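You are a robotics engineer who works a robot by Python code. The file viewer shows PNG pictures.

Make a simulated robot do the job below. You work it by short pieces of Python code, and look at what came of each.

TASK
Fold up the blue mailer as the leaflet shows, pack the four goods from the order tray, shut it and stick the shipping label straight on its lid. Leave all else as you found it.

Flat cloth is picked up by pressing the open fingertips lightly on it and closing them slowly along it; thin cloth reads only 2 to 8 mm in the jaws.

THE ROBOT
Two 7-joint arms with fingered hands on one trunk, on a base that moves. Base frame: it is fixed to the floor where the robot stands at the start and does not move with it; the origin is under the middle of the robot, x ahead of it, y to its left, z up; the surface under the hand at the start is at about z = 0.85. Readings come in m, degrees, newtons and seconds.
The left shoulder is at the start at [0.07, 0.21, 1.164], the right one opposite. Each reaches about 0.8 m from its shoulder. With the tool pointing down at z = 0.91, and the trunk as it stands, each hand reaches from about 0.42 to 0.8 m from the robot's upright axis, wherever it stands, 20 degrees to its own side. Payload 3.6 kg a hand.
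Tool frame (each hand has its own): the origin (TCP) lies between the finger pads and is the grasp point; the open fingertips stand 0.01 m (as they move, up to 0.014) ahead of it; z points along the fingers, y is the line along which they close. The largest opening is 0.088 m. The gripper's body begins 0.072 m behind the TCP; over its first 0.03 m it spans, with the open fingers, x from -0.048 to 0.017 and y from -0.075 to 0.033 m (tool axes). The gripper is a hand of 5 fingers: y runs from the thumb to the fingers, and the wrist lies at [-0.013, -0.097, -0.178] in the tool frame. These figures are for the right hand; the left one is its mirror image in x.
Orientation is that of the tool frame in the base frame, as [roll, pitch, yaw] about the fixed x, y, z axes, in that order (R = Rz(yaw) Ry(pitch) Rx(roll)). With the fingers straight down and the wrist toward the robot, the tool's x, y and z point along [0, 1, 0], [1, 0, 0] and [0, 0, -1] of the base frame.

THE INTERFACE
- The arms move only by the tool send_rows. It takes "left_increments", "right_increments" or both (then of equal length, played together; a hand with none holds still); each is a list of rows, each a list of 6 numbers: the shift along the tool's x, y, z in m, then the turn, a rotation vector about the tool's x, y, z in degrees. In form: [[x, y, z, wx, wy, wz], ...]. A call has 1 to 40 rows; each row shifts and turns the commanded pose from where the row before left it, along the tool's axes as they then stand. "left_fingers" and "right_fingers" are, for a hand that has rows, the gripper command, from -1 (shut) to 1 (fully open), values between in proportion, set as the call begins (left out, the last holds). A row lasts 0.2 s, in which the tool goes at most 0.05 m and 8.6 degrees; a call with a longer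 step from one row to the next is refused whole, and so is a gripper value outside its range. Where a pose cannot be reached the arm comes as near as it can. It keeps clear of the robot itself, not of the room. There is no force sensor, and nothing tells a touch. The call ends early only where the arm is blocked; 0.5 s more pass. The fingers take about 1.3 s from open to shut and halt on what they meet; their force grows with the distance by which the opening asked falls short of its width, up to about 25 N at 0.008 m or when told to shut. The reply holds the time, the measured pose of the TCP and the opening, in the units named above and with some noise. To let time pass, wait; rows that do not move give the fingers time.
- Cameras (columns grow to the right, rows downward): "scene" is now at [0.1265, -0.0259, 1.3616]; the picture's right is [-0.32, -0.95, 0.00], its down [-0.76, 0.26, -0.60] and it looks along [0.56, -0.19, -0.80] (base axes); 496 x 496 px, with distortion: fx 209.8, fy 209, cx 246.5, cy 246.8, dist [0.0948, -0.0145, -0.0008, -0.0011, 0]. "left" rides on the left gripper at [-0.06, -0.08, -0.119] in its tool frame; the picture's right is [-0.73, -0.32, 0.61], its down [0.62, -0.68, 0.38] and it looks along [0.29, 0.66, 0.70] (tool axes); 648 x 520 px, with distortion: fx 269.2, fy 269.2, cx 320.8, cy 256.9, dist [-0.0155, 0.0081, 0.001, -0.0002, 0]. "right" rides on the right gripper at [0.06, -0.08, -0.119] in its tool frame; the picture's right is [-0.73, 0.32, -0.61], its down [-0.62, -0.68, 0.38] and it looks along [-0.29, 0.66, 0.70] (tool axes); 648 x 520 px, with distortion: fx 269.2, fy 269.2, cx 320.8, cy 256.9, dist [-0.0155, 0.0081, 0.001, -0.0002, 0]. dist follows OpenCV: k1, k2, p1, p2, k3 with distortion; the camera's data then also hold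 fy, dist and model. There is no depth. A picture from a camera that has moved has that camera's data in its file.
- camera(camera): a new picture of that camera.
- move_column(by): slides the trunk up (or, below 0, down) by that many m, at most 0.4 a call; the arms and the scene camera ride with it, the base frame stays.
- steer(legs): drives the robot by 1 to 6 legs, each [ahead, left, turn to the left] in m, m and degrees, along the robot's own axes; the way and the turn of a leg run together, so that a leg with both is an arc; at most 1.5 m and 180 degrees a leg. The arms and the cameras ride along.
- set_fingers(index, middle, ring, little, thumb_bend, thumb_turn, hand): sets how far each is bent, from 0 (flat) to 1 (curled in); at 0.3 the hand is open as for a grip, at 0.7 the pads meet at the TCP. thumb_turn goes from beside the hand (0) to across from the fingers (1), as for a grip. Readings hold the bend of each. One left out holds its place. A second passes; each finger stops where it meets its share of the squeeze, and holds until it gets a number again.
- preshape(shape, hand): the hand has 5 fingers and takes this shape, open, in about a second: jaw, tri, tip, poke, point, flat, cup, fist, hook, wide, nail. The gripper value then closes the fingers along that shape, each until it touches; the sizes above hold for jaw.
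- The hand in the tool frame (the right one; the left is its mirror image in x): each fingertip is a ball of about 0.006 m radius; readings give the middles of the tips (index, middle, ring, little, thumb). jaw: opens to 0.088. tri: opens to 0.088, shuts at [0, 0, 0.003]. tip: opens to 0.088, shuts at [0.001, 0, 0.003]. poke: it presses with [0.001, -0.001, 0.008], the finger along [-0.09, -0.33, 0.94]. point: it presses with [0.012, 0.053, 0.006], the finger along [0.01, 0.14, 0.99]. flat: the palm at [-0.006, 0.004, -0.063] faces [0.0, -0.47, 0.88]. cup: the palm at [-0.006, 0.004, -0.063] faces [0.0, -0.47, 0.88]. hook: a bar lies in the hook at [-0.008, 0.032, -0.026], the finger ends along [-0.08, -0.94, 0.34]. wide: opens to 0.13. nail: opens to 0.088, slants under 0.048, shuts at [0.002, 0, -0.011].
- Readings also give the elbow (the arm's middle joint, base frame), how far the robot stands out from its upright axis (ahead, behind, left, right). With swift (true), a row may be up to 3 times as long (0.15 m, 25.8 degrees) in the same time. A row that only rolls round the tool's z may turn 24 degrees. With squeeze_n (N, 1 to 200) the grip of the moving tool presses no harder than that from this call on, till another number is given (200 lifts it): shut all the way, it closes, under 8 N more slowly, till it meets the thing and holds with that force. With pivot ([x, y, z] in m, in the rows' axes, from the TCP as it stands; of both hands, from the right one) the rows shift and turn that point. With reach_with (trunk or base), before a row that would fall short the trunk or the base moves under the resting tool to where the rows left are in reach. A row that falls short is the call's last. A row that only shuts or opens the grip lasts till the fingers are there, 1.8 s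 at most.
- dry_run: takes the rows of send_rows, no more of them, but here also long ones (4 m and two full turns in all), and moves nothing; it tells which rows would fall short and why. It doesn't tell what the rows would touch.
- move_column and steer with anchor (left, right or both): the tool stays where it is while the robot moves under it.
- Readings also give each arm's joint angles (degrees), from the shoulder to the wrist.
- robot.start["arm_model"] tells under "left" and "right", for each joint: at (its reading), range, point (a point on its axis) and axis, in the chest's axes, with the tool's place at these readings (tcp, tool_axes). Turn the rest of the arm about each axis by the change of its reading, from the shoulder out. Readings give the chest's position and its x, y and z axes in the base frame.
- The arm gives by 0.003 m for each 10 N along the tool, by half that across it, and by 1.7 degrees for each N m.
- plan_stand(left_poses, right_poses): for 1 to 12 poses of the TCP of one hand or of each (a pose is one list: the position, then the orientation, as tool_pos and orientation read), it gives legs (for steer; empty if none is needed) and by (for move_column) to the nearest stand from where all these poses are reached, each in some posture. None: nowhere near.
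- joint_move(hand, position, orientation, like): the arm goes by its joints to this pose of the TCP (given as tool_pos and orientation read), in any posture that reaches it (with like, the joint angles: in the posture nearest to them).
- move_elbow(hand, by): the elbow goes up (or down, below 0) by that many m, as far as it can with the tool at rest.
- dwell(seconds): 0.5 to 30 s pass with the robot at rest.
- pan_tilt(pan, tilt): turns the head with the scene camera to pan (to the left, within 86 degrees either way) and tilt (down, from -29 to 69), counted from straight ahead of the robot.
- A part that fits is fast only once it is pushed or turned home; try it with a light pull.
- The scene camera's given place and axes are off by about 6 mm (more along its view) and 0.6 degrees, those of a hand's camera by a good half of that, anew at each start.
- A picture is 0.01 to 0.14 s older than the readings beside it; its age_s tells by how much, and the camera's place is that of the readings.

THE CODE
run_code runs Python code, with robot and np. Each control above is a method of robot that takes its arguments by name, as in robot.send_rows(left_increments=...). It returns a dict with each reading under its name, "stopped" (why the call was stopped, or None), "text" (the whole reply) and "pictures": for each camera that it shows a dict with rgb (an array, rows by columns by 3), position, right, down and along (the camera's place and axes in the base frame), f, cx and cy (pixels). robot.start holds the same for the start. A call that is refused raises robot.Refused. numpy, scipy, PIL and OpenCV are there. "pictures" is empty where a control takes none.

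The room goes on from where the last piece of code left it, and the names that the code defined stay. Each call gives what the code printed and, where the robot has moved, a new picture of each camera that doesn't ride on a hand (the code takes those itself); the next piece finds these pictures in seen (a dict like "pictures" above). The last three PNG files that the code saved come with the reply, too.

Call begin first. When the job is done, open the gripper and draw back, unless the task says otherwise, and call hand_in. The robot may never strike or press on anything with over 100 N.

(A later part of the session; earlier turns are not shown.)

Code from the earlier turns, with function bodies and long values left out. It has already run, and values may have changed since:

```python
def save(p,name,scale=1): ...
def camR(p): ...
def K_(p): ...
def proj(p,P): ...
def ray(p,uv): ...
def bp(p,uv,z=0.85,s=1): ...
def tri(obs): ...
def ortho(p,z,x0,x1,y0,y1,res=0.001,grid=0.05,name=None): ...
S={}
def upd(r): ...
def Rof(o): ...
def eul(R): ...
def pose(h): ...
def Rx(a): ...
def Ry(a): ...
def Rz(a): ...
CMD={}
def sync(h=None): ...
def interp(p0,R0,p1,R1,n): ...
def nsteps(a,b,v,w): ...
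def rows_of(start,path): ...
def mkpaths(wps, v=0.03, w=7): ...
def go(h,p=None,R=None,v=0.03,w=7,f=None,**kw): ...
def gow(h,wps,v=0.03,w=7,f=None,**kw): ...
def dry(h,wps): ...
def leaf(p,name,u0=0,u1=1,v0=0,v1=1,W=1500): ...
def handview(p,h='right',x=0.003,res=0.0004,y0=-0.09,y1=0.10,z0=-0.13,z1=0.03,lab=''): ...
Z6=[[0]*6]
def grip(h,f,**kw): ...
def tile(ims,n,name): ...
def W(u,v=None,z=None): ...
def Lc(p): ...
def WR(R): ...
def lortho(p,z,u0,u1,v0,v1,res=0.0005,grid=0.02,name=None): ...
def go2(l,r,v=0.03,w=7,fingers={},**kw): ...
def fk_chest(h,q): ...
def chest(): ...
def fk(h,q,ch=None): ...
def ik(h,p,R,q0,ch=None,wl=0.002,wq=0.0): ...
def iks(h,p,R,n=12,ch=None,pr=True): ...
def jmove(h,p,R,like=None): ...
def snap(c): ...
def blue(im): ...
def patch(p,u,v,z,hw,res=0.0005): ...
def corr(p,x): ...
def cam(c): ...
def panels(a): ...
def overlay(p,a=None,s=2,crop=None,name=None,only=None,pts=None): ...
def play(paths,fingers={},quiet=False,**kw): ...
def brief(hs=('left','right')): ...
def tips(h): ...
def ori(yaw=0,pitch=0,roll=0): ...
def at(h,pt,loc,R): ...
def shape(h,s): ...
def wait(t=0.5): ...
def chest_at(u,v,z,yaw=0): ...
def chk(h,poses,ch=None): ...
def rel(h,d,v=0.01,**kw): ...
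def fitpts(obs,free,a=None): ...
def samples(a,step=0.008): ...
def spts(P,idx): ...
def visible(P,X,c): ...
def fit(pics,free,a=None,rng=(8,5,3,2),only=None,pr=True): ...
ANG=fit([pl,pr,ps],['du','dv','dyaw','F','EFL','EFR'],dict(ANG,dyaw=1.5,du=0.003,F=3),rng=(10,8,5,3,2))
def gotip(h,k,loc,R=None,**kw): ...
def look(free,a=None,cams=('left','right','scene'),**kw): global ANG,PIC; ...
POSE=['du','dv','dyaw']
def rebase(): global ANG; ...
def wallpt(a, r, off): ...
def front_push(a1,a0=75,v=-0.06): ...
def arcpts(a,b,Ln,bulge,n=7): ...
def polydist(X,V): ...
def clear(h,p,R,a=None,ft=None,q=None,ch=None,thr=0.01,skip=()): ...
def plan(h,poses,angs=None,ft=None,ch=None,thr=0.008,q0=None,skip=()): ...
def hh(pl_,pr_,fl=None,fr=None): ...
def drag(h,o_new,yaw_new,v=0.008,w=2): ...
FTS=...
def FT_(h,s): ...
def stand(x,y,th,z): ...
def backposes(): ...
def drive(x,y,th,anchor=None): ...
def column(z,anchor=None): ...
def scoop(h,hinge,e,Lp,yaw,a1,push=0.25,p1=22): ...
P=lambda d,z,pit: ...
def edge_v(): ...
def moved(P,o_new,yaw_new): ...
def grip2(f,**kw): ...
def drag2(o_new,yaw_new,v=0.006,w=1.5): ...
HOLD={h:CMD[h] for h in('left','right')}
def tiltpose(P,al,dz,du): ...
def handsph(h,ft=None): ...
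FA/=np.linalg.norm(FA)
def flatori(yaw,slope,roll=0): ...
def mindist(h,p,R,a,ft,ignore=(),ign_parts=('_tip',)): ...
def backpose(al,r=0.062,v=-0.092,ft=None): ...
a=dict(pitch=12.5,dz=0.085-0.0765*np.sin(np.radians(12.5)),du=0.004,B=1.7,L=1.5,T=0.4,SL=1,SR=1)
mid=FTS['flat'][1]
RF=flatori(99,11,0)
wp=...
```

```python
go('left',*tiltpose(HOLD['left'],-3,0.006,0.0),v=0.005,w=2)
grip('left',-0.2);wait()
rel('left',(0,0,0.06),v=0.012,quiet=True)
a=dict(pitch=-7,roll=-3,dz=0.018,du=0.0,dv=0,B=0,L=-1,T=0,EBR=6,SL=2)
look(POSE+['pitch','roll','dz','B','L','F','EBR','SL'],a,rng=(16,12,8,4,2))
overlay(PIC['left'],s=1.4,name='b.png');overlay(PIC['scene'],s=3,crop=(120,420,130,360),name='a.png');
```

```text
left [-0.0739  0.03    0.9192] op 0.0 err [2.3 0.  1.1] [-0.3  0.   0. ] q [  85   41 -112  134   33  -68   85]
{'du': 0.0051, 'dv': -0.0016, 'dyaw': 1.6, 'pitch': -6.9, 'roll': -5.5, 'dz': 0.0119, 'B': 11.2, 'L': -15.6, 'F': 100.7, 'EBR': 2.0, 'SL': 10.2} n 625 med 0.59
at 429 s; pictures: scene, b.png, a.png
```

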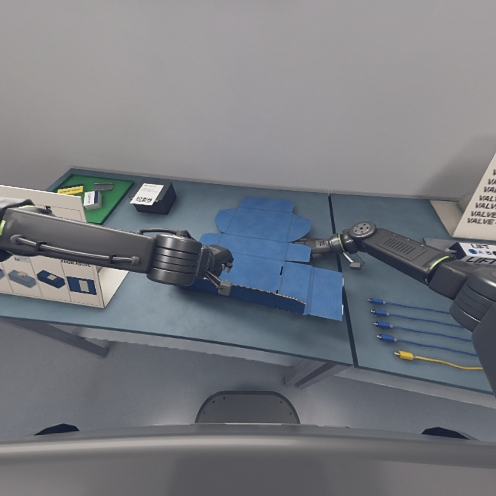

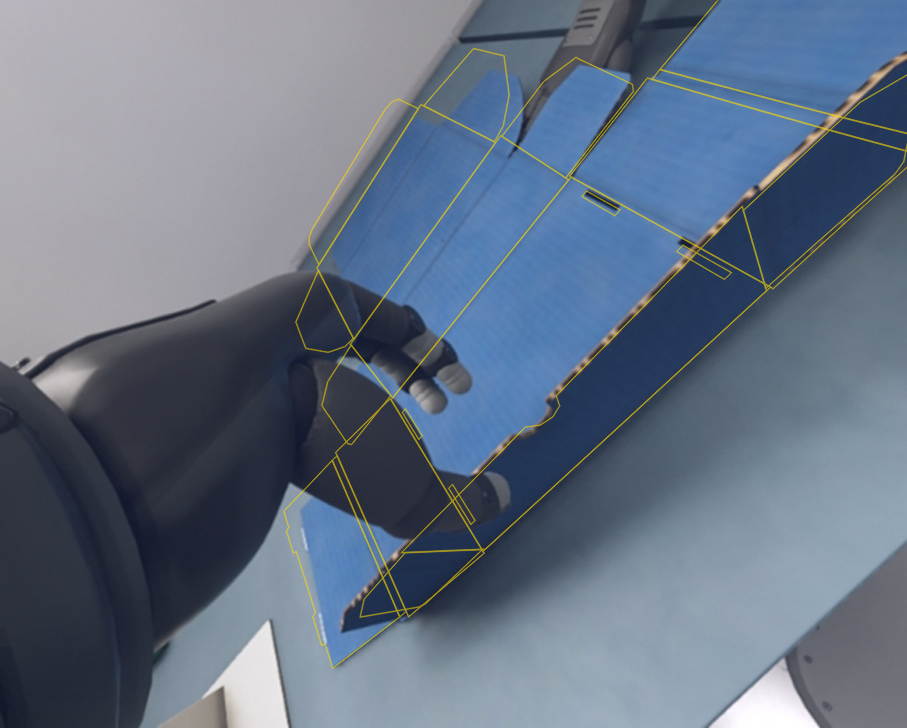

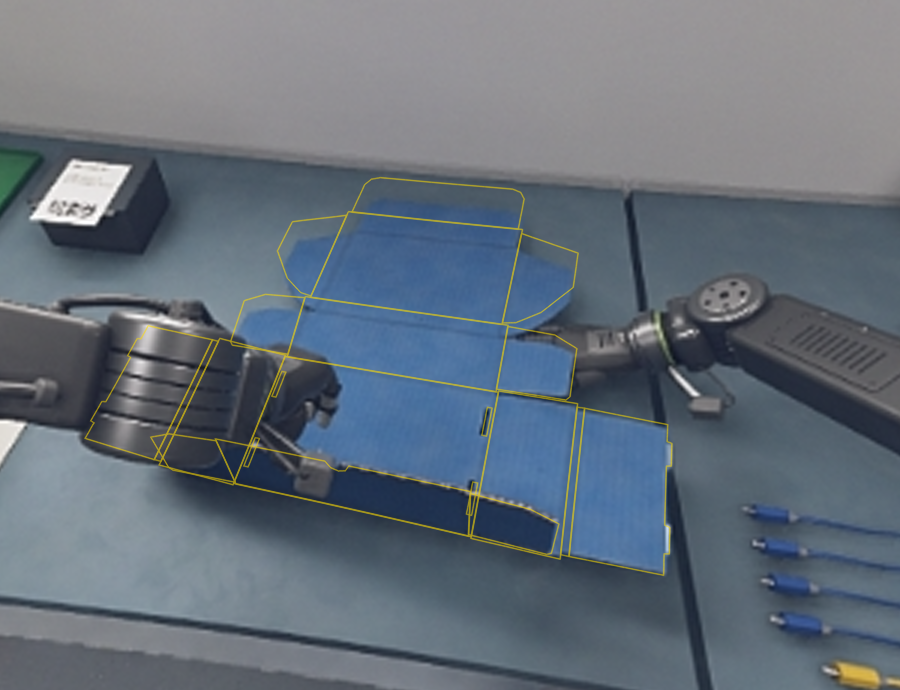

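```python
a=dict(pitch=0,roll=-5,dz=0.022,du=0.0,dv=0,dyaw=0,B=0,L=0,T=0,EBR=6,SL=2,F=91)
look(POSE+['pitch','roll','dz','B','F','EBR','SL'],a,rng=(12,8,4,2))
overlay(PIC['scene'],s=3,crop=(120,420,130,360),name='a.png');
rel('left',(0,0,0.03),v=0.012,quiet=True)
shape('left','jaw');grip('left',1,squeeze_n=200)
gow('left',[(W(0.002,0.035,1.0),ori(-35,0)),(W(0.002,0.035,0.90),ori(-35,0))],v=0.015,quiet=True)
go('left',W(0.002,0.035,0.857),ori(-35,0),v=0.005)
a=dict(pitch=0,roll=0,dz=0,B=14,L=0,T=0,EBR=22,SL=0,F=91,DR=5)
look(POSE+['B','L','F','EBR','DR'],a,rng=(14,10,6,4,2))
overlay(PIC['left'],s=1.4,name='b.png');overlay(PIC['scene'],s=3,crop=(120,420,130,360),name='c.png');
```

```text
{'du': 0.0009, 'dv': -0.002, 'dyaw': 0.9, 'pitch': -0.7, 'roll': -5.2, 'dz': 0.0203, 'B': -0.8, 'F': 91.8, 'EBR': 13.9, 'SL': 2.7} n 907 med 0.43
left [0.0064 0.0351 0.8641] op 0.0872 err [4.4 0.1 7.1] [-0.5 -0.9 -0.1] q [  79   38 -113  107   44  -32   43]
{'du': -0.0004, 'dv': 0.0021, 'dyaw': 1.3, 'B': 20.7, 'L': -5.1, 'F': 91.2, 'EBR': 30.5, 'DR': 4.0} n 764 med 0.35
at 437 s; pictures: scene, a.png, b.png, c.png
```

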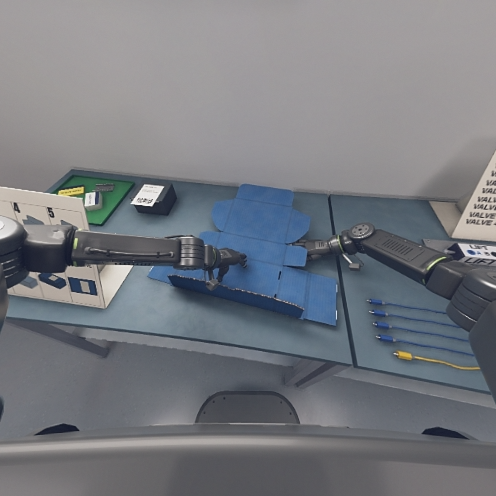

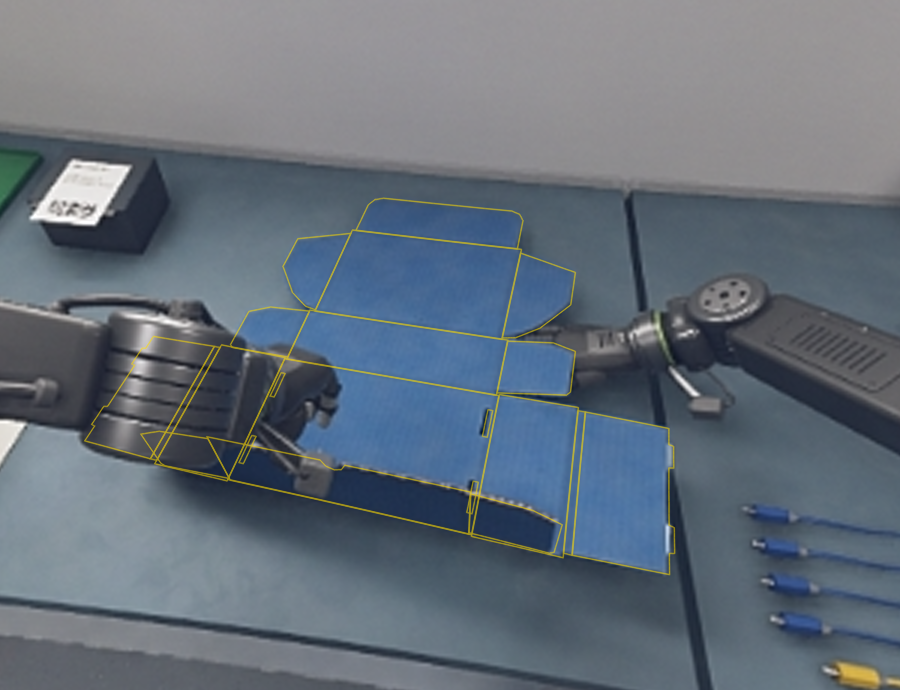

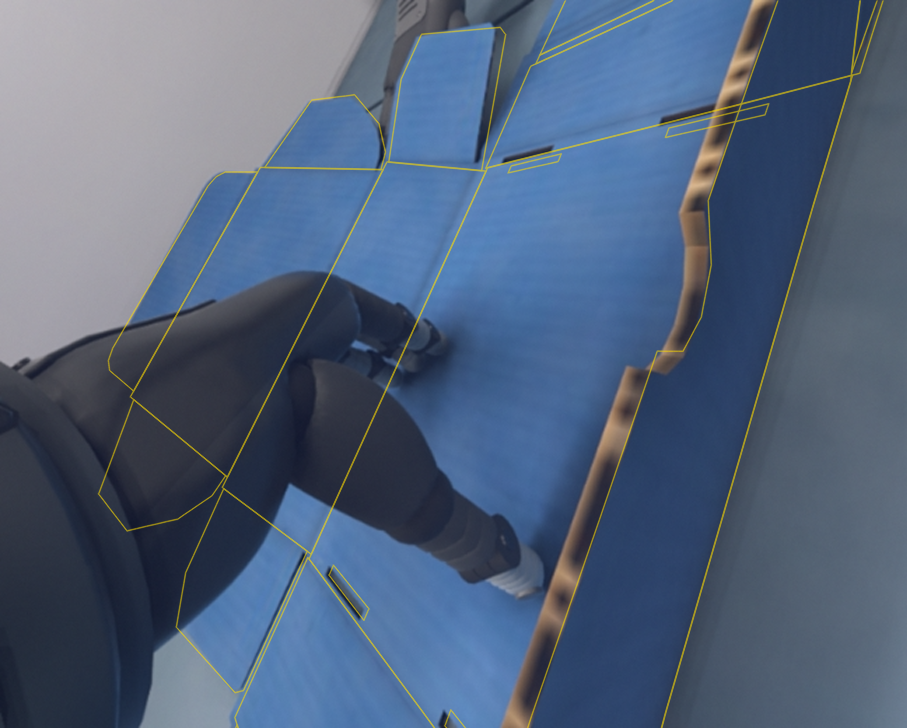

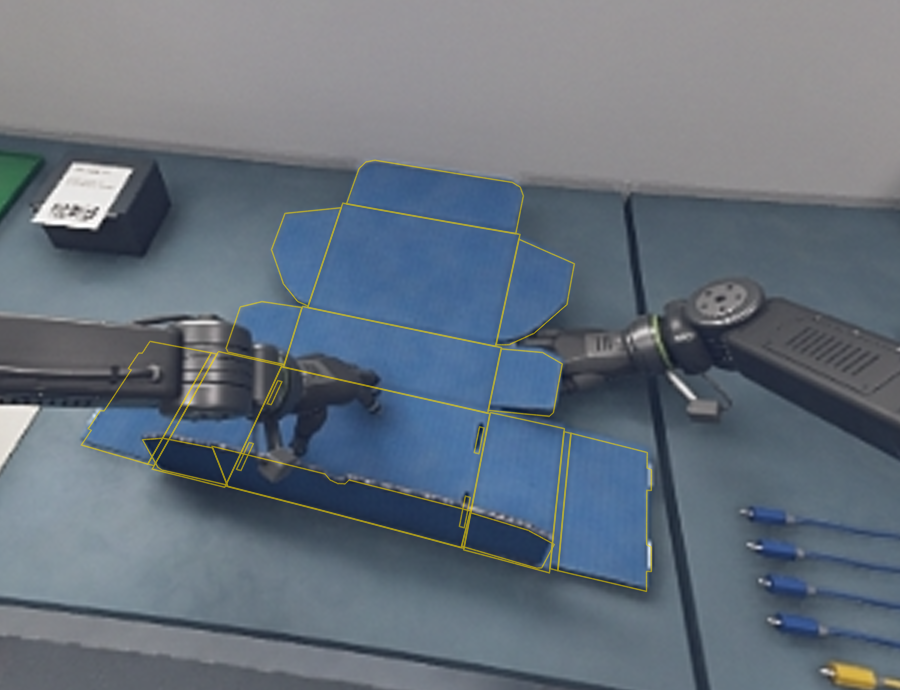

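```python
rebase()
def backpose(al,r=0.062,v=-0.092,ft=None):
    ft=np.array(FTS['flat'] if ft is None else ft)
    R=flatori(np.interp(al,[10,70,130],[98,99,98]),np.interp(al,[15,70,130],[11,17,27]),np.interp(al,[10,22,70,130],[0,0,38,38]))
    a=np.radians(al);e=WR(np.eye(3))@[np.cos(a),0,np.sin(a)];n=WR(np.eye(3))@[np.sin(a),0,-np.cos(a)];s=WR(np.eye(3))@[0,1,0]
    T=ft[:3]@R.T;m=T[:2].mean(0)
    p=W(0.0765,0,0.851)+e*(r-m@e)+s*(v-m@s)+n*(0.0075-(T@n).min())
    return p,R
als=[25,45,65,80]
plan('right',[backpose(a) for a in als],[dict(B=a,EBR=5,L=0) for a in als],thr=0.002)
gow('right',[backpose(a) for a in np.arange(20,80.1,3)],v=0.006,w=4)
look(POSE+['B','L','EBR','DR','T'],dict(B=80,L=0,EBR=12,DR=2),rng=(14,10,6,4,2))
overlay(PIC['left'],s=1.4,name='b.png');overlay(PIC['scene'],s=3,crop=(120,420,90,360),name='c.png');
```

```text
BOX {'o': array([ 0.42647473, -0.36347078,  0.        ]), 'yaw': -1.0658914465734743}
r [ 0.147 -0.168  0.825] [ 54  36 -73  52 128 -61 -93] m20 | thumb/EBR:-10 index/B:-6 index/EBR:-6 middle/DR:-5 palm/DR:-4 ring/DR:-3 middle/L:-2 middle/B:-2
r [ 0.126 -0.171  0.848] [ 58  36 -76  52 129 -68 -77] m13 | index/EBR:-5 index/B:-5 index/DR:-4 thumb/EBR:-3 index/L:0 index_tip/B:1
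r [ 0.099 -0.173  0.874] [ 62  38 -82  56 134 -72 -61] m9 | index_tip/B:1 index/B:1
r [ 0.08  -0.174  0.888] [ 63  42 -85  64 134 -70 -53] m11 | index_tip/B:0 thumb/DR:1 thumb_tip/DR:2
right [ 0.0818 -0.1739  0.8882] op 0.0 err [ 1.3 -0.3  0.2] [ 0.   0.  -0.4] q [ 67  43 -91  66 138 -67 -54]
{'du': -0.0176, 'dv': 0.0175, 'dyaw': -7.7, 'B': 64.6, 'L': 1.6, 'EBR': -8.6, 'DR': -0.1, 'T': -6.9} n 749 med 0.43
at 442 s; pictures: scene, b.png, c.png
```

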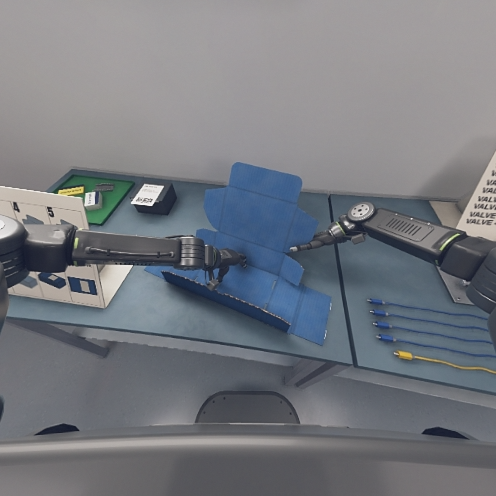

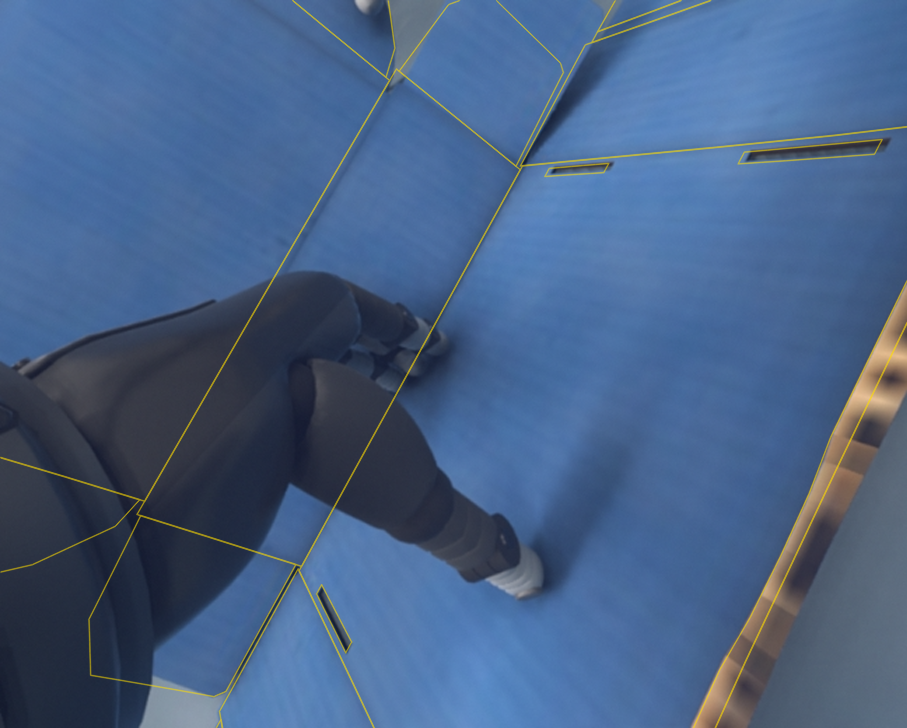

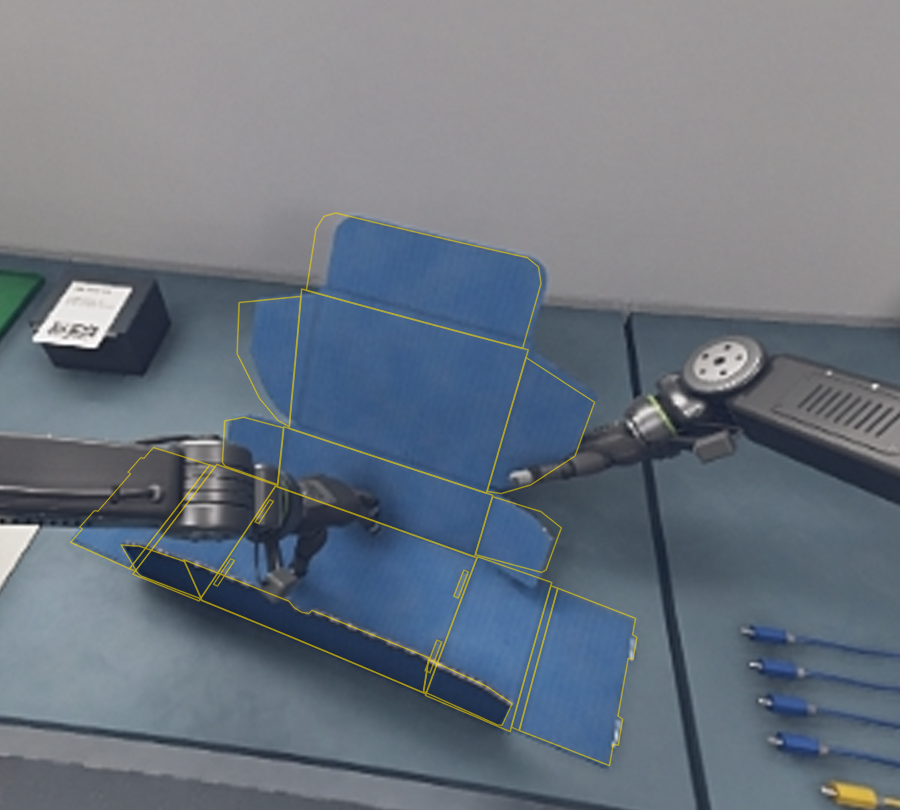

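```python
look(POSE+['B','L','EBR','DR','T','F'],dict(B=55,L=0,EBR=20,DR=0,T=0),rng=(14,10,6,4,2))
rebase();print(np.round(tips('left'),3));print(np.round(tips('right'),3),S['right_fingertips']);brief()
for h in('left','right'): print(h,clear(h,*pose(h),q=S[h+'_joint angles']))
overlay(PIC['right'],s=1.4,name='b.png');overlay(PIC['scene'],s=3,crop=(120,420,90,360),name='c.png');
```

```text
{'du': -0.0182, 'dv': 0.0192, 'dyaw': -7.9, 'B': 55.3, 'L': 1.2, 'EBR': 22.2, 'DR': -1.7, 'T': -11.3, 'F': 91.9} n 947 med 0.35
BOX {'o': array([ 0.40859043, -0.3439644 ,  0.        ]), 'yaw': -9.00774643960555}
[[ 0.062 -0.011  0.86 ]
 [ 0.068  0.002  0.859]
 [ 0.074  0.014  0.861]
 [ 0.08   0.026  0.878]
 [-0.024  0.041  0.86 ]]
[[ 0.133 -0.097  0.917]
 [ 0.144 -0.089  0.902]
 [ 0.16  -0.095  0.894]
 [ 0.181 -0.114  0.89 ]
 [ 0.12  -0.133  0.945]] [[0.0084, 0.082, -0.0227], [-0.0094, 0.089, -0.0165], [-0.027, 0.0827, -0.0194], [-0.0458, 0.0634, -0.0297], [0.0365, 0.0477, -0.0393]]
left [0.0202 0.0169 0.8618] op 0.0872 err [0.9 0.4 4.8] [-0.3 -0.5 -0.1] q [  79   38 -113  107   44  -33   42]
right [ 0.1257 -0.1774  0.8882] op 0.0 err [ 1.3 -0.1  0.2] [ 0.   0.  -0.4] q [ 67  43 -91  66 138 -67 -54]
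left middle_tip/base:1 ring_tip/B:1 thumb_tip/base:1 index_tip/base:2 middle_tip/table:3 ring_tip/base:3 thumb_tip/table:3 index_tip/table:4
right palm/DR:0 index_tip/L:2 index/L:2 index/DR:3 thumb/DR:3 index_tip/B:6 index_tip/DR:9
at 442 s; pictures: b.png, c.png
```

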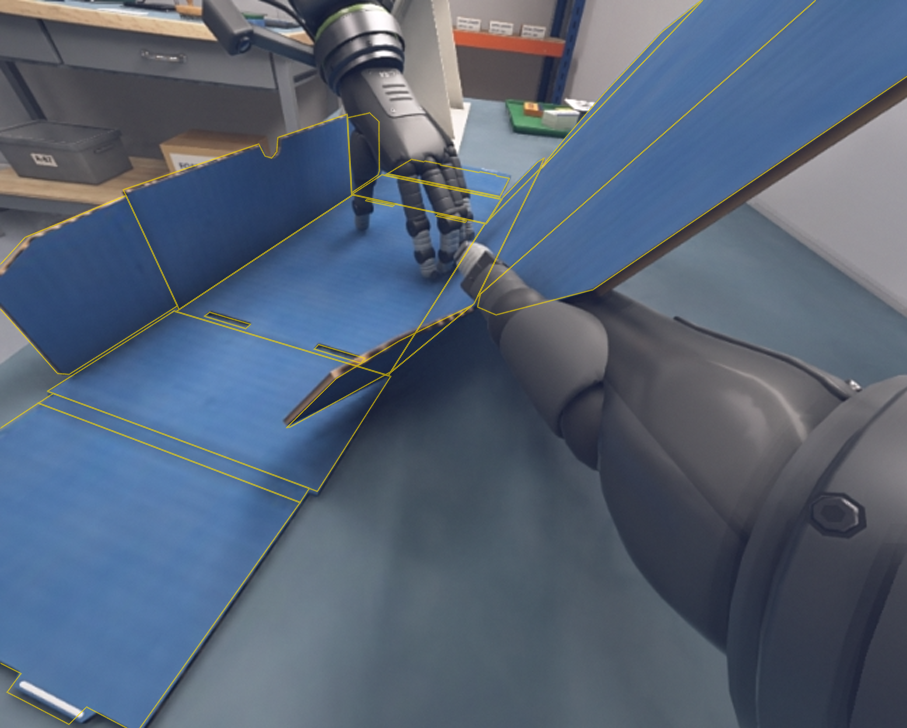

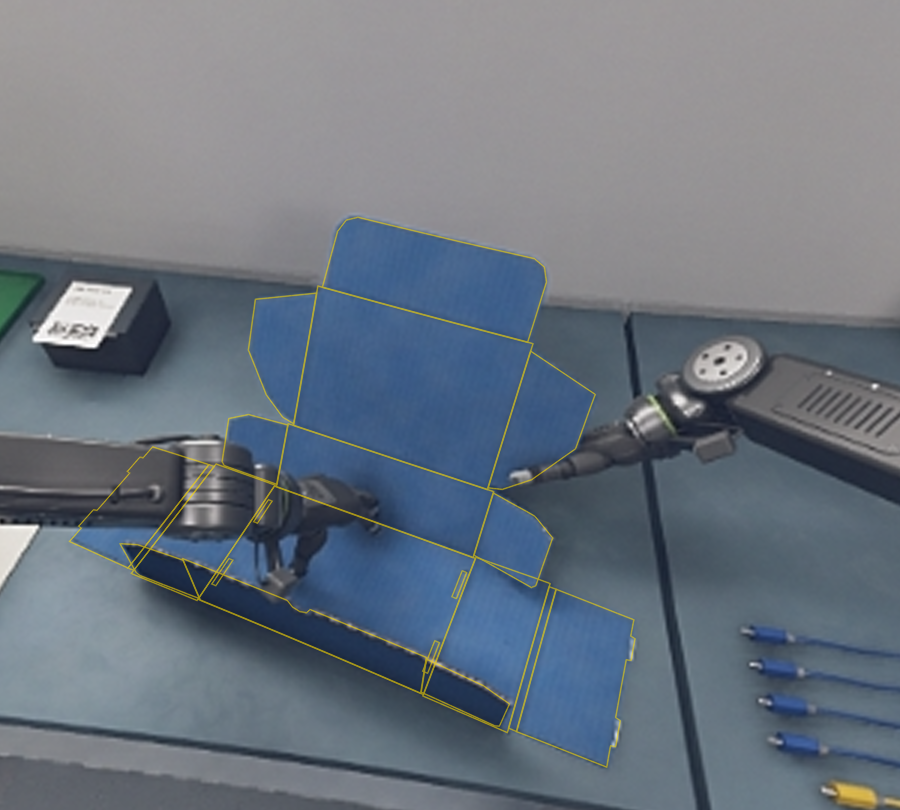

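```python
rel('right',(0.022,0,-0.022),v=0.004,quiet=True)
ax=CMD['right'][1]@FA
go('right',CMD['right'][0]-ax*0.125,None,v=0.01)
look(POSE+['B','L','EBR','DR','T','F'],dict(B=32,L=0,EBR=15,DR=0,T=0),rng=(14,10,6,4,2));rebase()
rel('right',(0,0,0.03),v=0.01,quiet=True)
upd(robot.set_fingers(hand='right',thumb_turn=1.0,thumb_bend=0.9));wait(1.5);print(S['right_fingertips'],S['right_bend'])
overlay(PIC['right'],s=1.4,name='b.png');overlay(cam('scene'),s=3,crop=(120,420,90,360),name='c.png');
```

```text
right [ 0.1798 -0.2921  0.906 ] op 0.0805 err [-0.8 -1.5 -0.2] [ 0.2 -0.1 -0.1] q [  82   44 -121   48  164  -81  -76]
{'du': 0.0032, 'dv': -0.0022, 'dyaw': -0.7, 'B': 27.9, 'L': -2.4, 'EBR': 22.6, 'DR': 1.4, 'T': 1.1, 'F': 90.4} n 1169 med 0.41
BOX {'o': array([ 0.41138244, -0.34665887,  0.        ]), 'yaw': -9.694710683088953}
[[0.0106, 0.0811, -0.0216], [-0.0094, 0.089, -0.0165], [-0.027, 0.0827, -0.0194], [-0.0458, 0.0634, -0.0297], [0.0467, 0.0259, -0.0315]] [0.0, 0.0, 0.0, 0.0, 0.94, 0.25]
at 452 s; pictures: scene, b.png, c.png
```

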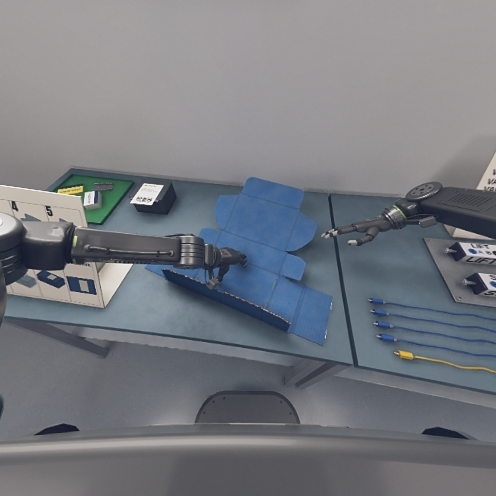

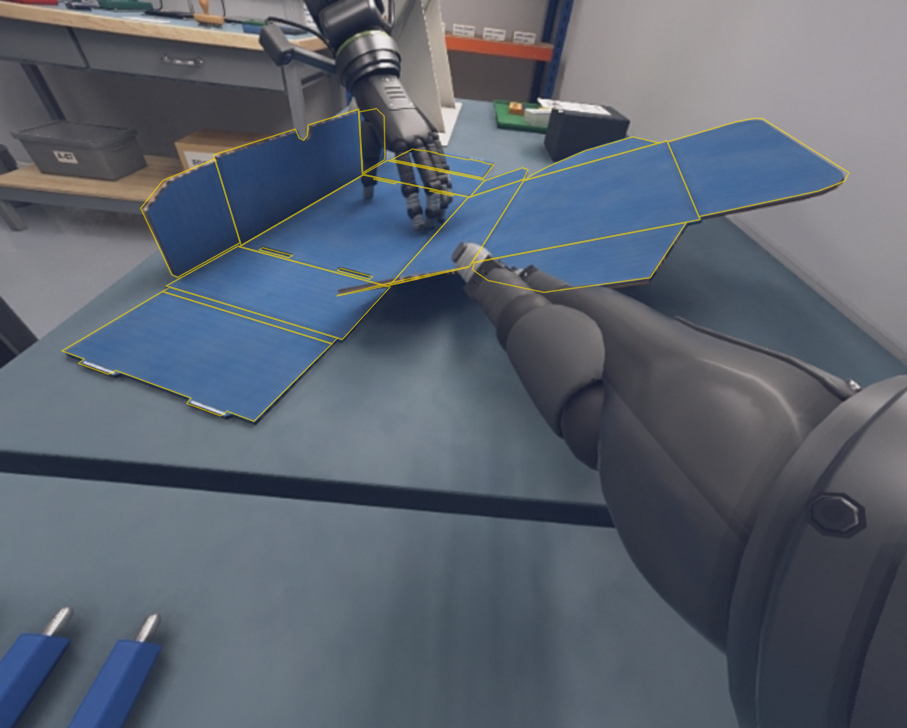

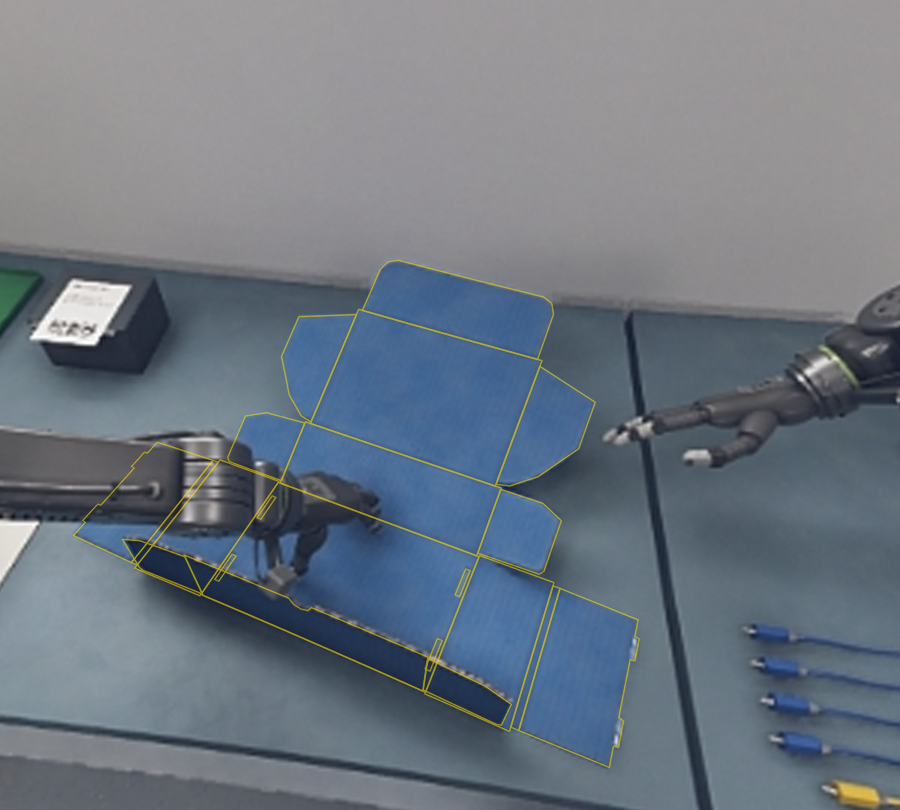

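```python
upd(robot.send_rows(right_increments=Z6,squeeze_n=200))
for i in range(2):
    upd(robot.set_fingers(hand='right',thumb_turn=1.0,thumb_bend=0.85));wait(1.0);print(S['right_fingertips'],S['right_bend'])
FTS['flat2']=S['right_fingertips']
def backpose(al,r,v=-0.06,yaw=105,slope=12,roll=0,ft=None):
    ft=np.array(FTS['flat2'] if ft is None else ft);R=flatori(yaw,slope,roll)
    a=np.radians(al);e=WR(np.eye(3))@[np.cos(a),0,np.sin(a)];n=WR(np.eye(3))@[np.sin(a),0,-np.cos(a)];s=WR(np.eye(3))@[0,1,0]
    T=ft[:3]@R.T;m=T[:2].mean(0)
    p=W(0.0765,0,0.851)+e*(r-m@e)+s*(v-m@s)+n*(0.0075-(T@n).min())
    return p,R
def bp2(al): return backpose(al,np.interp(al,[30,60,90,130],[0.125,0.11,0.09,0.085]),-0.06,np.interp(al,[30,90,130],[108,106,100]),np.interp(al,[30,70,130],[6,12,25]),np.interp(al,[30,70,130],[0,10,25]))
als=[28,45,65,90,110,130]
FTS['stop']=[[0.005,0.049,0.002],[-0.009,0.05,0.003],[-0.023,0.05,0],[-0.036,0.048,-0.016],[0,-0.019,0.004]]
for st in [(-0.011,-0.494,14,1.23),(-0.06,-0.45,8,1.23)]:
    ch=stand(*st);print(st)
    plan('right',[bp2(a) for a in als],[dict(B=a,EBR=0,L=0) for a in als],ch=ch,thr=0.004,q0=[67,43,-91,66,138,-67,-54])
    for yaw in(-15,-30):
        PL=at('left',FT_('left','stop')[4],(-0.085,-0.035,0.860),ori(yaw,0))
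        plan('left',[PL],[dict(B=130,L=0)],ft=FT_('left','stop'),ch=ch,thr=0.015,skip=('base',));print(hh(PL,bp2(130),FT_('left','stop')))
```

```text
[[0.0106, 0.0811, -0.0216], [-0.0094, 0.089, -0.0165], [-0.027, 0.0827, -0.0194], [-0.0458, 0.0634, -0.0297], [0.0452, 0.0135, -0.0183]] [0.0, 0.0, 0.0, 0.0, 0.97, 0.3]
[[0.0106, 0.0811, -0.0216], [-0.0094, 0.089, -0.0165], [-0.027, 0.0827, -0.0194], [-0.0458, 0.0634, -0.0297], [0.0499, 0.0143, -0.0205]] [0.0, 0.0, 0.0, 0.0, 0.95, 0.26]
(-0.011, -0.494, 14, 1.23)
r [ 0.215 -0.128  0.849] [  57   29  -70   38  133  -68 -101] m13 | palm/DR:-11 index/L:-8 index/DR:-8 flange/DR:-1 middle/L:0 index_tip/L:0 middle/DR:1 thumb/DR:1
r [ 0.189 -0.131  0.877] [ 56  37 -68  58 127 -63 -85] m18 | index/L:-4 index/DR:-3 palm/DR:-2 index_tip/L:0 thumb_tip/DR:4
r [ 0.15  -0.135  0.899] [ 56  44 -70  74 122 -59 -70] m22 | index/L:0 index_tip/L:0 thumb/DR:3 thumb_tip/DR:4
r [ 0.1   -0.14   0.907] [ 57  49 -74  89 116 -55 -52] m26 | index_tip/L:0 thumb/DR:1
r [ 0.059 -0.143  0.911] [ 58  52 -77 100 109 -51 -35] m30 | thumb/DR:-4 index_tip/L:0
r [ 0.021 -0.145  0.904] [ 57  54 -80 108 100 -48 -18] m33 | thumb/DR:-6 index_tip/L:0
l [-0.067 -0.04   0.864] [  65   40 -105  128   20  -61   68] m16 | thumb_tip/F:1 wrist/T:2 thumb_tip/table:4 palm/F:4 thumb/F:6 arm/T:7
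('middle', 'index_tip', np.float64(0.035))
l [-0.069 -0.045  0.864] [  66   42 -105  126   28  -50   50] m18 | wrist/T:-6 arm/T:-1 thumb_tip/F:1 thumb_tip/table:4 palm/F:4 thumb/F:7 flange/T:13 index/F:14
('ring', 'index_tip', np.float64(0.034))
(-0.06, -0.45, 8, 1.23)
r [ 0.215 -0.128  0.849] [  64   14  -67   11  129  -76 -111] ERR 0.033 m5 | palm/DR:-11 index/L:-8 index/DR:-8 flange/DR:-1 middle/L:0 index_tip/L:0 middle/DR:1 thumb/DR:1
r [ 0.189 -0.131  0.877] [  67   14  -72   12  130  -81 -104] ERR 0.010 m0 | index/L:-4 index/DR:-3 palm/DR:-2 index_tip/L:0 thumb_tip/DR:4
r [ 0.15  -0.135  0.899] [ 66  29 -78  44 131 -72 -85] m9 | index/L:0 index_tip/L:0 thumb/DR:3 thumb_tip/DR:4
r [ 0.1   -0.14   0.907] [ 66  38 -82  67 127 -64 -67] m17 | index_tip/L:0 thumb/DR:1
r [ 0.059 -0.143  0.911] [ 66  44 -84  82 120 -58 -50] m23 | thumb/DR:-4 index_tip/L:0
r [ 0.021 -0.145  0.904] [ 66  47 -86  92 114 -54 -35] m27 | thumb/DR:-6 index_tip/L:0
l [-0.067 -0.04   0.864] [  68   35 -105  121   23  -62   73] m19 | thumb_tip/F:1 wrist/T:2 thumb_tip/table:4 palm/F:4 arm/T:4 thumb/F:6
('middle', 'index_tip', np.float64(0.035))
l [-0.069 -0.045  0.864] [  68   37 -104  120   30  -51   55] m24 | wrist/T:-6 arm/T:-3 thumb_tip/F:1 thumb_tip/table:4 palm/F:4 thumb/F:7 flange/T:13 index/F:14
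('ring', 'index_tip', np.float64(0.034))
at 458 s; pictures: scene
```

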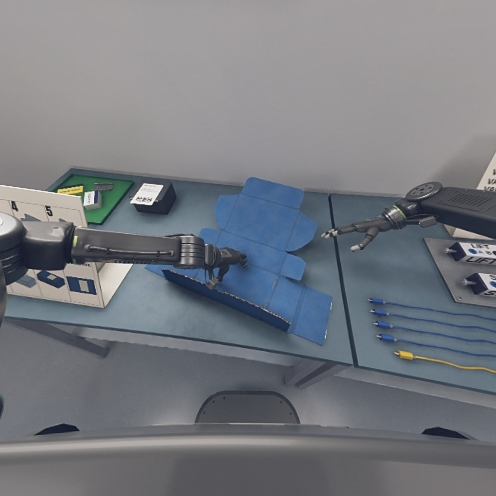

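```python
go('right',CMD['right'][0]+[0,0,0.03],flatori(100,12,10),v=0.01,quiet=True)
shape('right','jaw');wait(1);shape('right','point');wait(1);print(S['right_fingertips'],S['right_bend'])
upd(robot.set_fingers(hand='right',index=0.0,middle=0.0,ring=0.0,little=0.0));wait(2);print(S['right_fingertips'],S['right_bend'])
FTS['flat2']=S['right_fingertips']
plan('right',[bp2(a) for a in als],[dict(B=a,EBR=0,L=0) for a in als],thr=0.004,q0=[67,43,-91,66,138,-67,-54]);
```

```text
[[0.0113, 0.0481, 0.0011], [-0.0076, -0.0061, -0.0485], [-0.0212, -0.0081, -0.0533], [-0.0311, -0.0075, -0.0561], [0.0144, 0.0257, -0.0229]] [0.29, 1.0, 1.0, 1.0, 0.98, 0.87]
[[0.0102, 0.081, -0.0198], [-0.0085, 0.0732, -0.0072], [-0.0257, 0.0656, -0.0113], [-0.0415, 0.0536, -0.0235], [0.0149, 0.0248, -0.0229]] [0.0, 0.14, 0.17, 0.21, 1.0, 0.59]
r [ 0.217 -0.123  0.852] [  59   28  -70   38  133  -69 -100] m12 | palm/DR:-13 index/DR:-8 index/L:-8 flange/DR:-6 middle/L:-4 middle/DR:-3 thumb/DR:0 index_tip/L:0
r [ 0.192 -0.126  0.882] [ 58  36 -69  57 127 -64 -84] m17 | palm/DR:-4 index/L:-3 index/DR:-1 index_tip/L:0
r [ 0.153 -0.129  0.905] [ 58  43 -71  74 123 -59 -69] m22 | index_tip/L:0 index/L:0
r [ 0.1   -0.133  0.914] [ 59  48 -75  89 116 -55 -50] m26 | index_tip/L:0
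r [ 0.058 -0.135  0.916] [ 60  51 -78 100 109 -51 -33] m30 | thumb/DR:-1 thumb_tip/DR:0 index_tip/L:0 thumb_tip/L:1
r [ 0.022 -0.137  0.908] [ 60  52 -81 107 101 -49 -17] m32 | middle_tip/B:0 middle_tip/L:1 thumb/DR:2 thumb_tip/DR:2 thumb_tip/L:2 index_tip/L:3
at 468 s; pictures: scene
```

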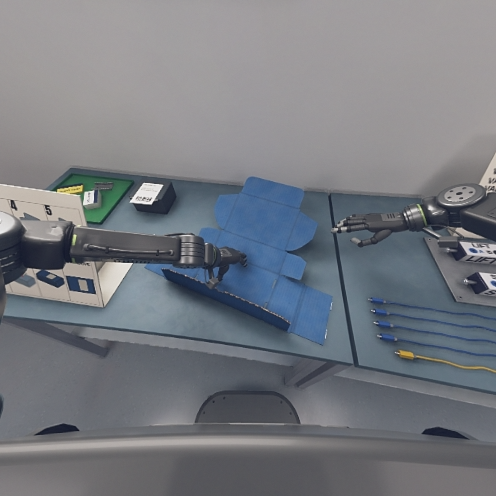

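```python
upd(robot.set_fingers(hand='right',index=0.0,middle=0.0,ring=0.0,little=0.0));wait(0.5);print(S['right_fingertips'],S['right_bend'])
FTS['flat2']=S['right_fingertips']
rel('left',(-0.008,0,0.10),v=0.015,quiet=True)
upd(robot.set_fingers(hand='left',thumb_bend=0.65));wait(0.5);print(S['left_fingertips'])
look(POSE+['B','F']);rebase()
tl=np.array(S['left_fingertips'][4]);RL=ori(-15,0)
wp=[at('left',tl,(-0.092,-0.04,0.96),RL),at('left',tl,(-0.090,-0.04,0.875),RL),at('left',tl,(-0.0855,-0.04,0.868),RL)]
plan('left',wp)
gow('left',wp,v=0.012);print(np.round(tips('left'),4))
overlay(cam('right'),s=1.4,name='b.png');overlay(cam('left'),s=1.4,name='c.png');
```

```text
[[0.0102, 0.081, -0.0198], [-0.0087, 0.089, -0.0168], [-0.0266, 0.082, -0.0206], [-0.0445, 0.0645, -0.0308], [0.0152, 0.0257, -0.0231]] [0.0, 0.0, 0.0, 0.0, 1.0, 0.58]
[[-0.0047, 0.0498, 0.0022], [0.0095, 0.05, 0.0029], [0.0235, 0.0511, 0.0002], [0.0362, 0.0488, -0.0159], [-0.0051, -0.0129, 0.0031]]
{'du': -0.0006, 'dv': -0.0003, 'dyaw': 0.9, 'B': 19.6, 'F': 94.7} n 494 med 0.42
BOX {'o': array([ 0.41074059, -0.34686956,  0.        ]), 'yaw': -8.80201898200539}
l [-0.078 -0.038  0.963] [  89   40 -111  141   36  -65   78] m3 | 
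l [-0.076 -0.038  0.878] [  72   40 -111  132   20  -62   74] m12 | palm/F:7
l [-0.072 -0.038  0.871] [  68   40 -108  130   20  -62   71] m14 | palm/F:3 thumb_tip/F:3
left [-0.0705 -0.0391  0.8741] op 0.0469 err [ 1.2 -0.7  3. ] [ 0.2 -0.1 -0.1] q [  75   38 -114  130   20  -60   78]
[[-0.0236 -0.0566  0.8719]
 [-0.0197 -0.0429  0.8712]
 [-0.015  -0.0297  0.874 ]
 [-0.014  -0.0169  0.8901]
 [-0.0843 -0.0406  0.871 ]]
at 478 s; pictures: scene, b.png, c.png
```

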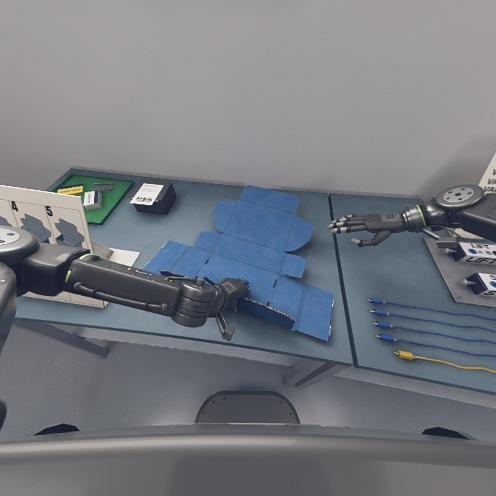

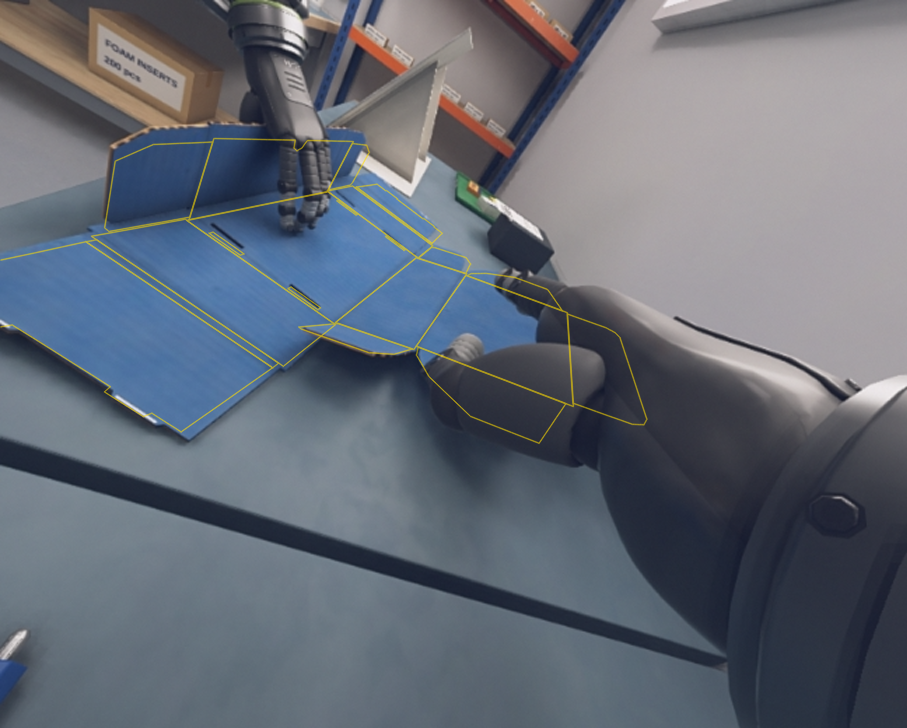

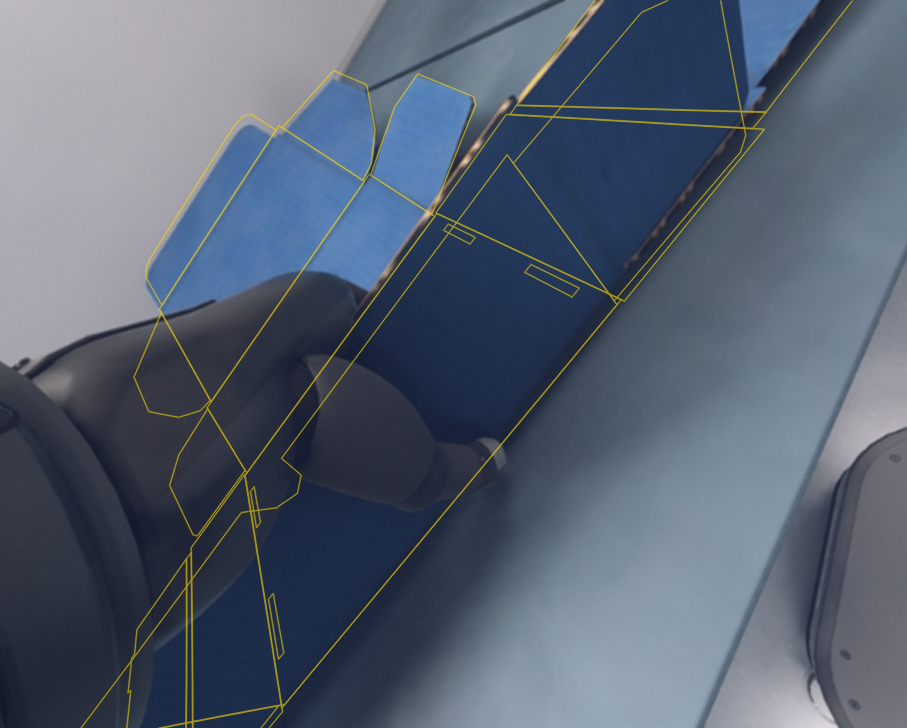

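```python
rel('left',(0,0,-0.013),v=0.003);print(np.round(tips('left'),4))
look(POSE+['B','L','EBR','F'],dict(B=28,L=-2,F=92),rng=(12,8,4,2))
overlay(PIC['right'],s=1.4,name='b.png');overlay(PIC['left'],s=1.4,name='c.png');
```

```text
left [-0.0705 -0.0384  0.8637] op 0.0476 err [1.2 0.  5.6] [ 0.1 -0.4 -0.1] q [  73   38 -115  129   18  -60   78]
[[-0.0236 -0.0559  0.8617]
 [-0.0197 -0.0422  0.8611]
 [-0.015  -0.029   0.8638]
 [-0.0141 -0.0162  0.88  ]
 [-0.0841 -0.0389  0.8611]]
{'du': 0.0031, 'dv': -0.0033, 'dyaw': 2.3, 'B': 23.6, 'L': -1.9, 'EBR': 25.0, 'F': 85.9} n 1125 med 0.33
at 480 s; pictures: scene, b.png, c.png
```

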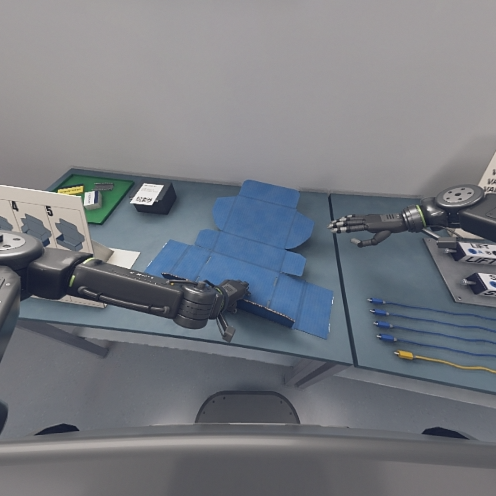

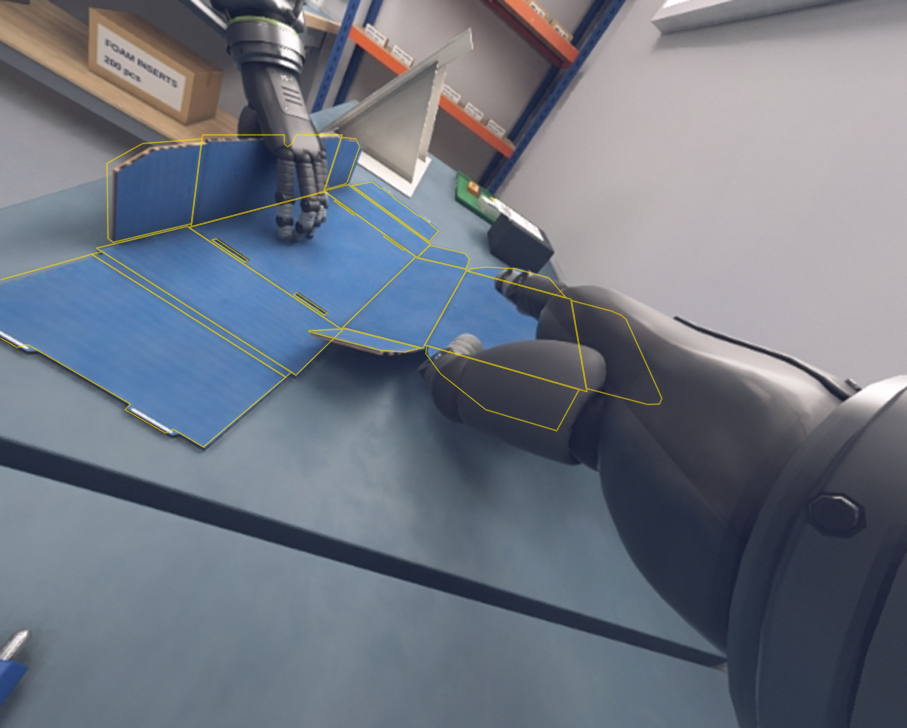

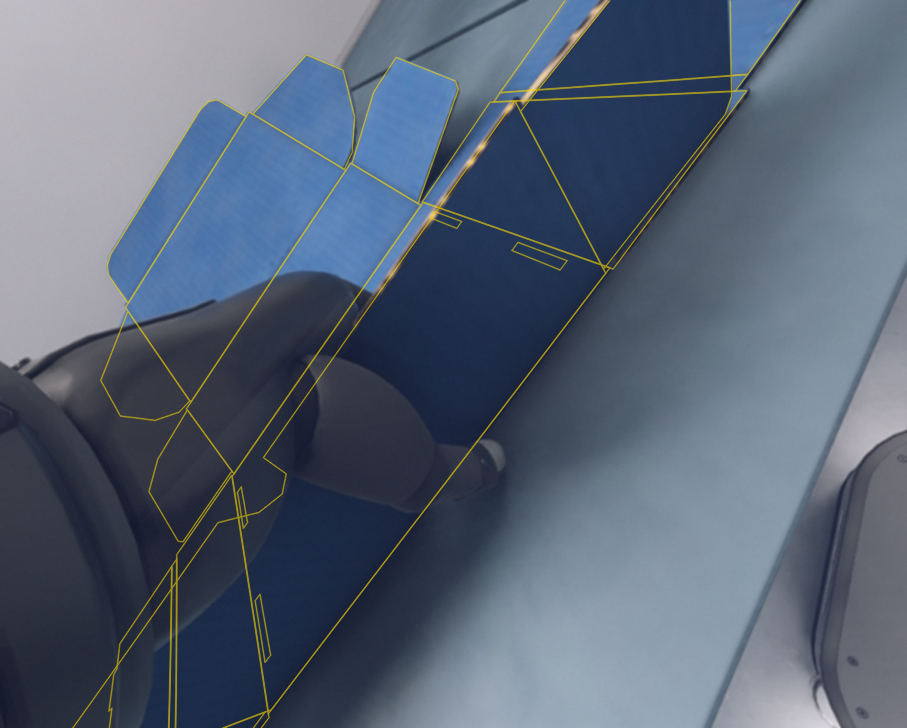

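```python
rebase();ANG['F']=93
mid=FTS['flat2'][1]
R0=flatori(104,7,0)
wp=[at('right',mid,(0.235,-0.215,0.93),R0),at('right',mid,(0.235,-0.205,0.886),R0),at('right',mid,(0.222,-0.13,0.886),R0),at('right',mid,(0.208,-0.055,0.89),R0)]
def bp2(al): return backpose(al,np.interp(al,[30,60,90,130],[0.13,0.11,0.082,0.068]),-0.058,np.interp(al,[30,90,130],[105,106,101]),np.interp(al,[30,70,130],[7,12,25]),np.interp(al,[30,70,130],[0,10,20]))
plan('right',wp+[bp2(32)],thr=0.003)
gow('right',wp[:2],v=0.012,quiet=True);gow('right',wp[2:],v=0.008)
gow('right',[bp2(a) for a in np.arange(30,70.1,4)],v=0.006,w=4)
look(POSE+['B','L','EBR','DR','T','F'],dict(B=70,L=3,DR=2),rng=(14,10,6,4,2))
overlay(PIC['right'],s=1.4,name='b.png');overlay(PIC['scene'],s=3,crop=(120,420,90,360),name='c.png');
```

```text
BOX {'o': array([ 0.41328498, -0.35056162,  0.        ]), 'yaw': -6.548730411077866}
r [ 0.245 -0.292  0.882] [  70   39 -103   27  164  -81 -115] ERR 0.007 m0 | 
r [ 0.245 -0.282  0.838] [  64   33 -100   18  164  -81 -119] ERR 0.014 m0 | 
r [ 0.232 -0.207  0.838] [  62   23  -76   13  141  -81 -114] ERR 0.003 m0 | index/DR:-2
r [ 0.218 -0.132  0.842] [  60   21  -68   24  131  -72 -105] m9 | palm/DR:-12 index/L:-7 middle/DR:-7 middle/L:-7 thumb/DR:-6 index/DR:-5 ring/L:-4 ring/DR:-3
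r [ 0.211 -0.128  0.862] [ 59  26 -68  36 129 -70 -98] m11 | thumb/DR:-13 little/L:-8 ring_tip/L:-7 palm/DR:-4 ring/L:-2 middle_tip/L:-1 little_tip/L:-1 thumb_tip/DR:1
NOTE ['right hand out of reach, approached as far as the arm can: row 10 (row 10: joint 5, 6 at its end (1 is at the shoulder); short by 0.012 m and 1.0 degrees)']
STOPPED None
right [ 0.2368 -0.2925  0.8887] op 0.0414 err [ -8.4 -10.7  50.3] [-0.3  1.1 -0.9] q [  72   42 -103   32  164  -80 -112]
Traceback (most recent call last):
  File "code67", line 8, in <module>
    gow('right',wp[:2],v=0.012,quiet=True);gow('right',wp[2:],v=0.008)
    ~~~^^^^^^^^^^^^^^^^^^^^^^^^^^^^^^^^^^^
  File "code7", line 46, in gow
    return play(mkpaths({h:wps},v,w),{} if f is None else {h:f},**kw)
  File "code20", line 60, in play
    raise RuntimeError('stopped')
RuntimeError: stopped
at 482 s; pictures: scene
```

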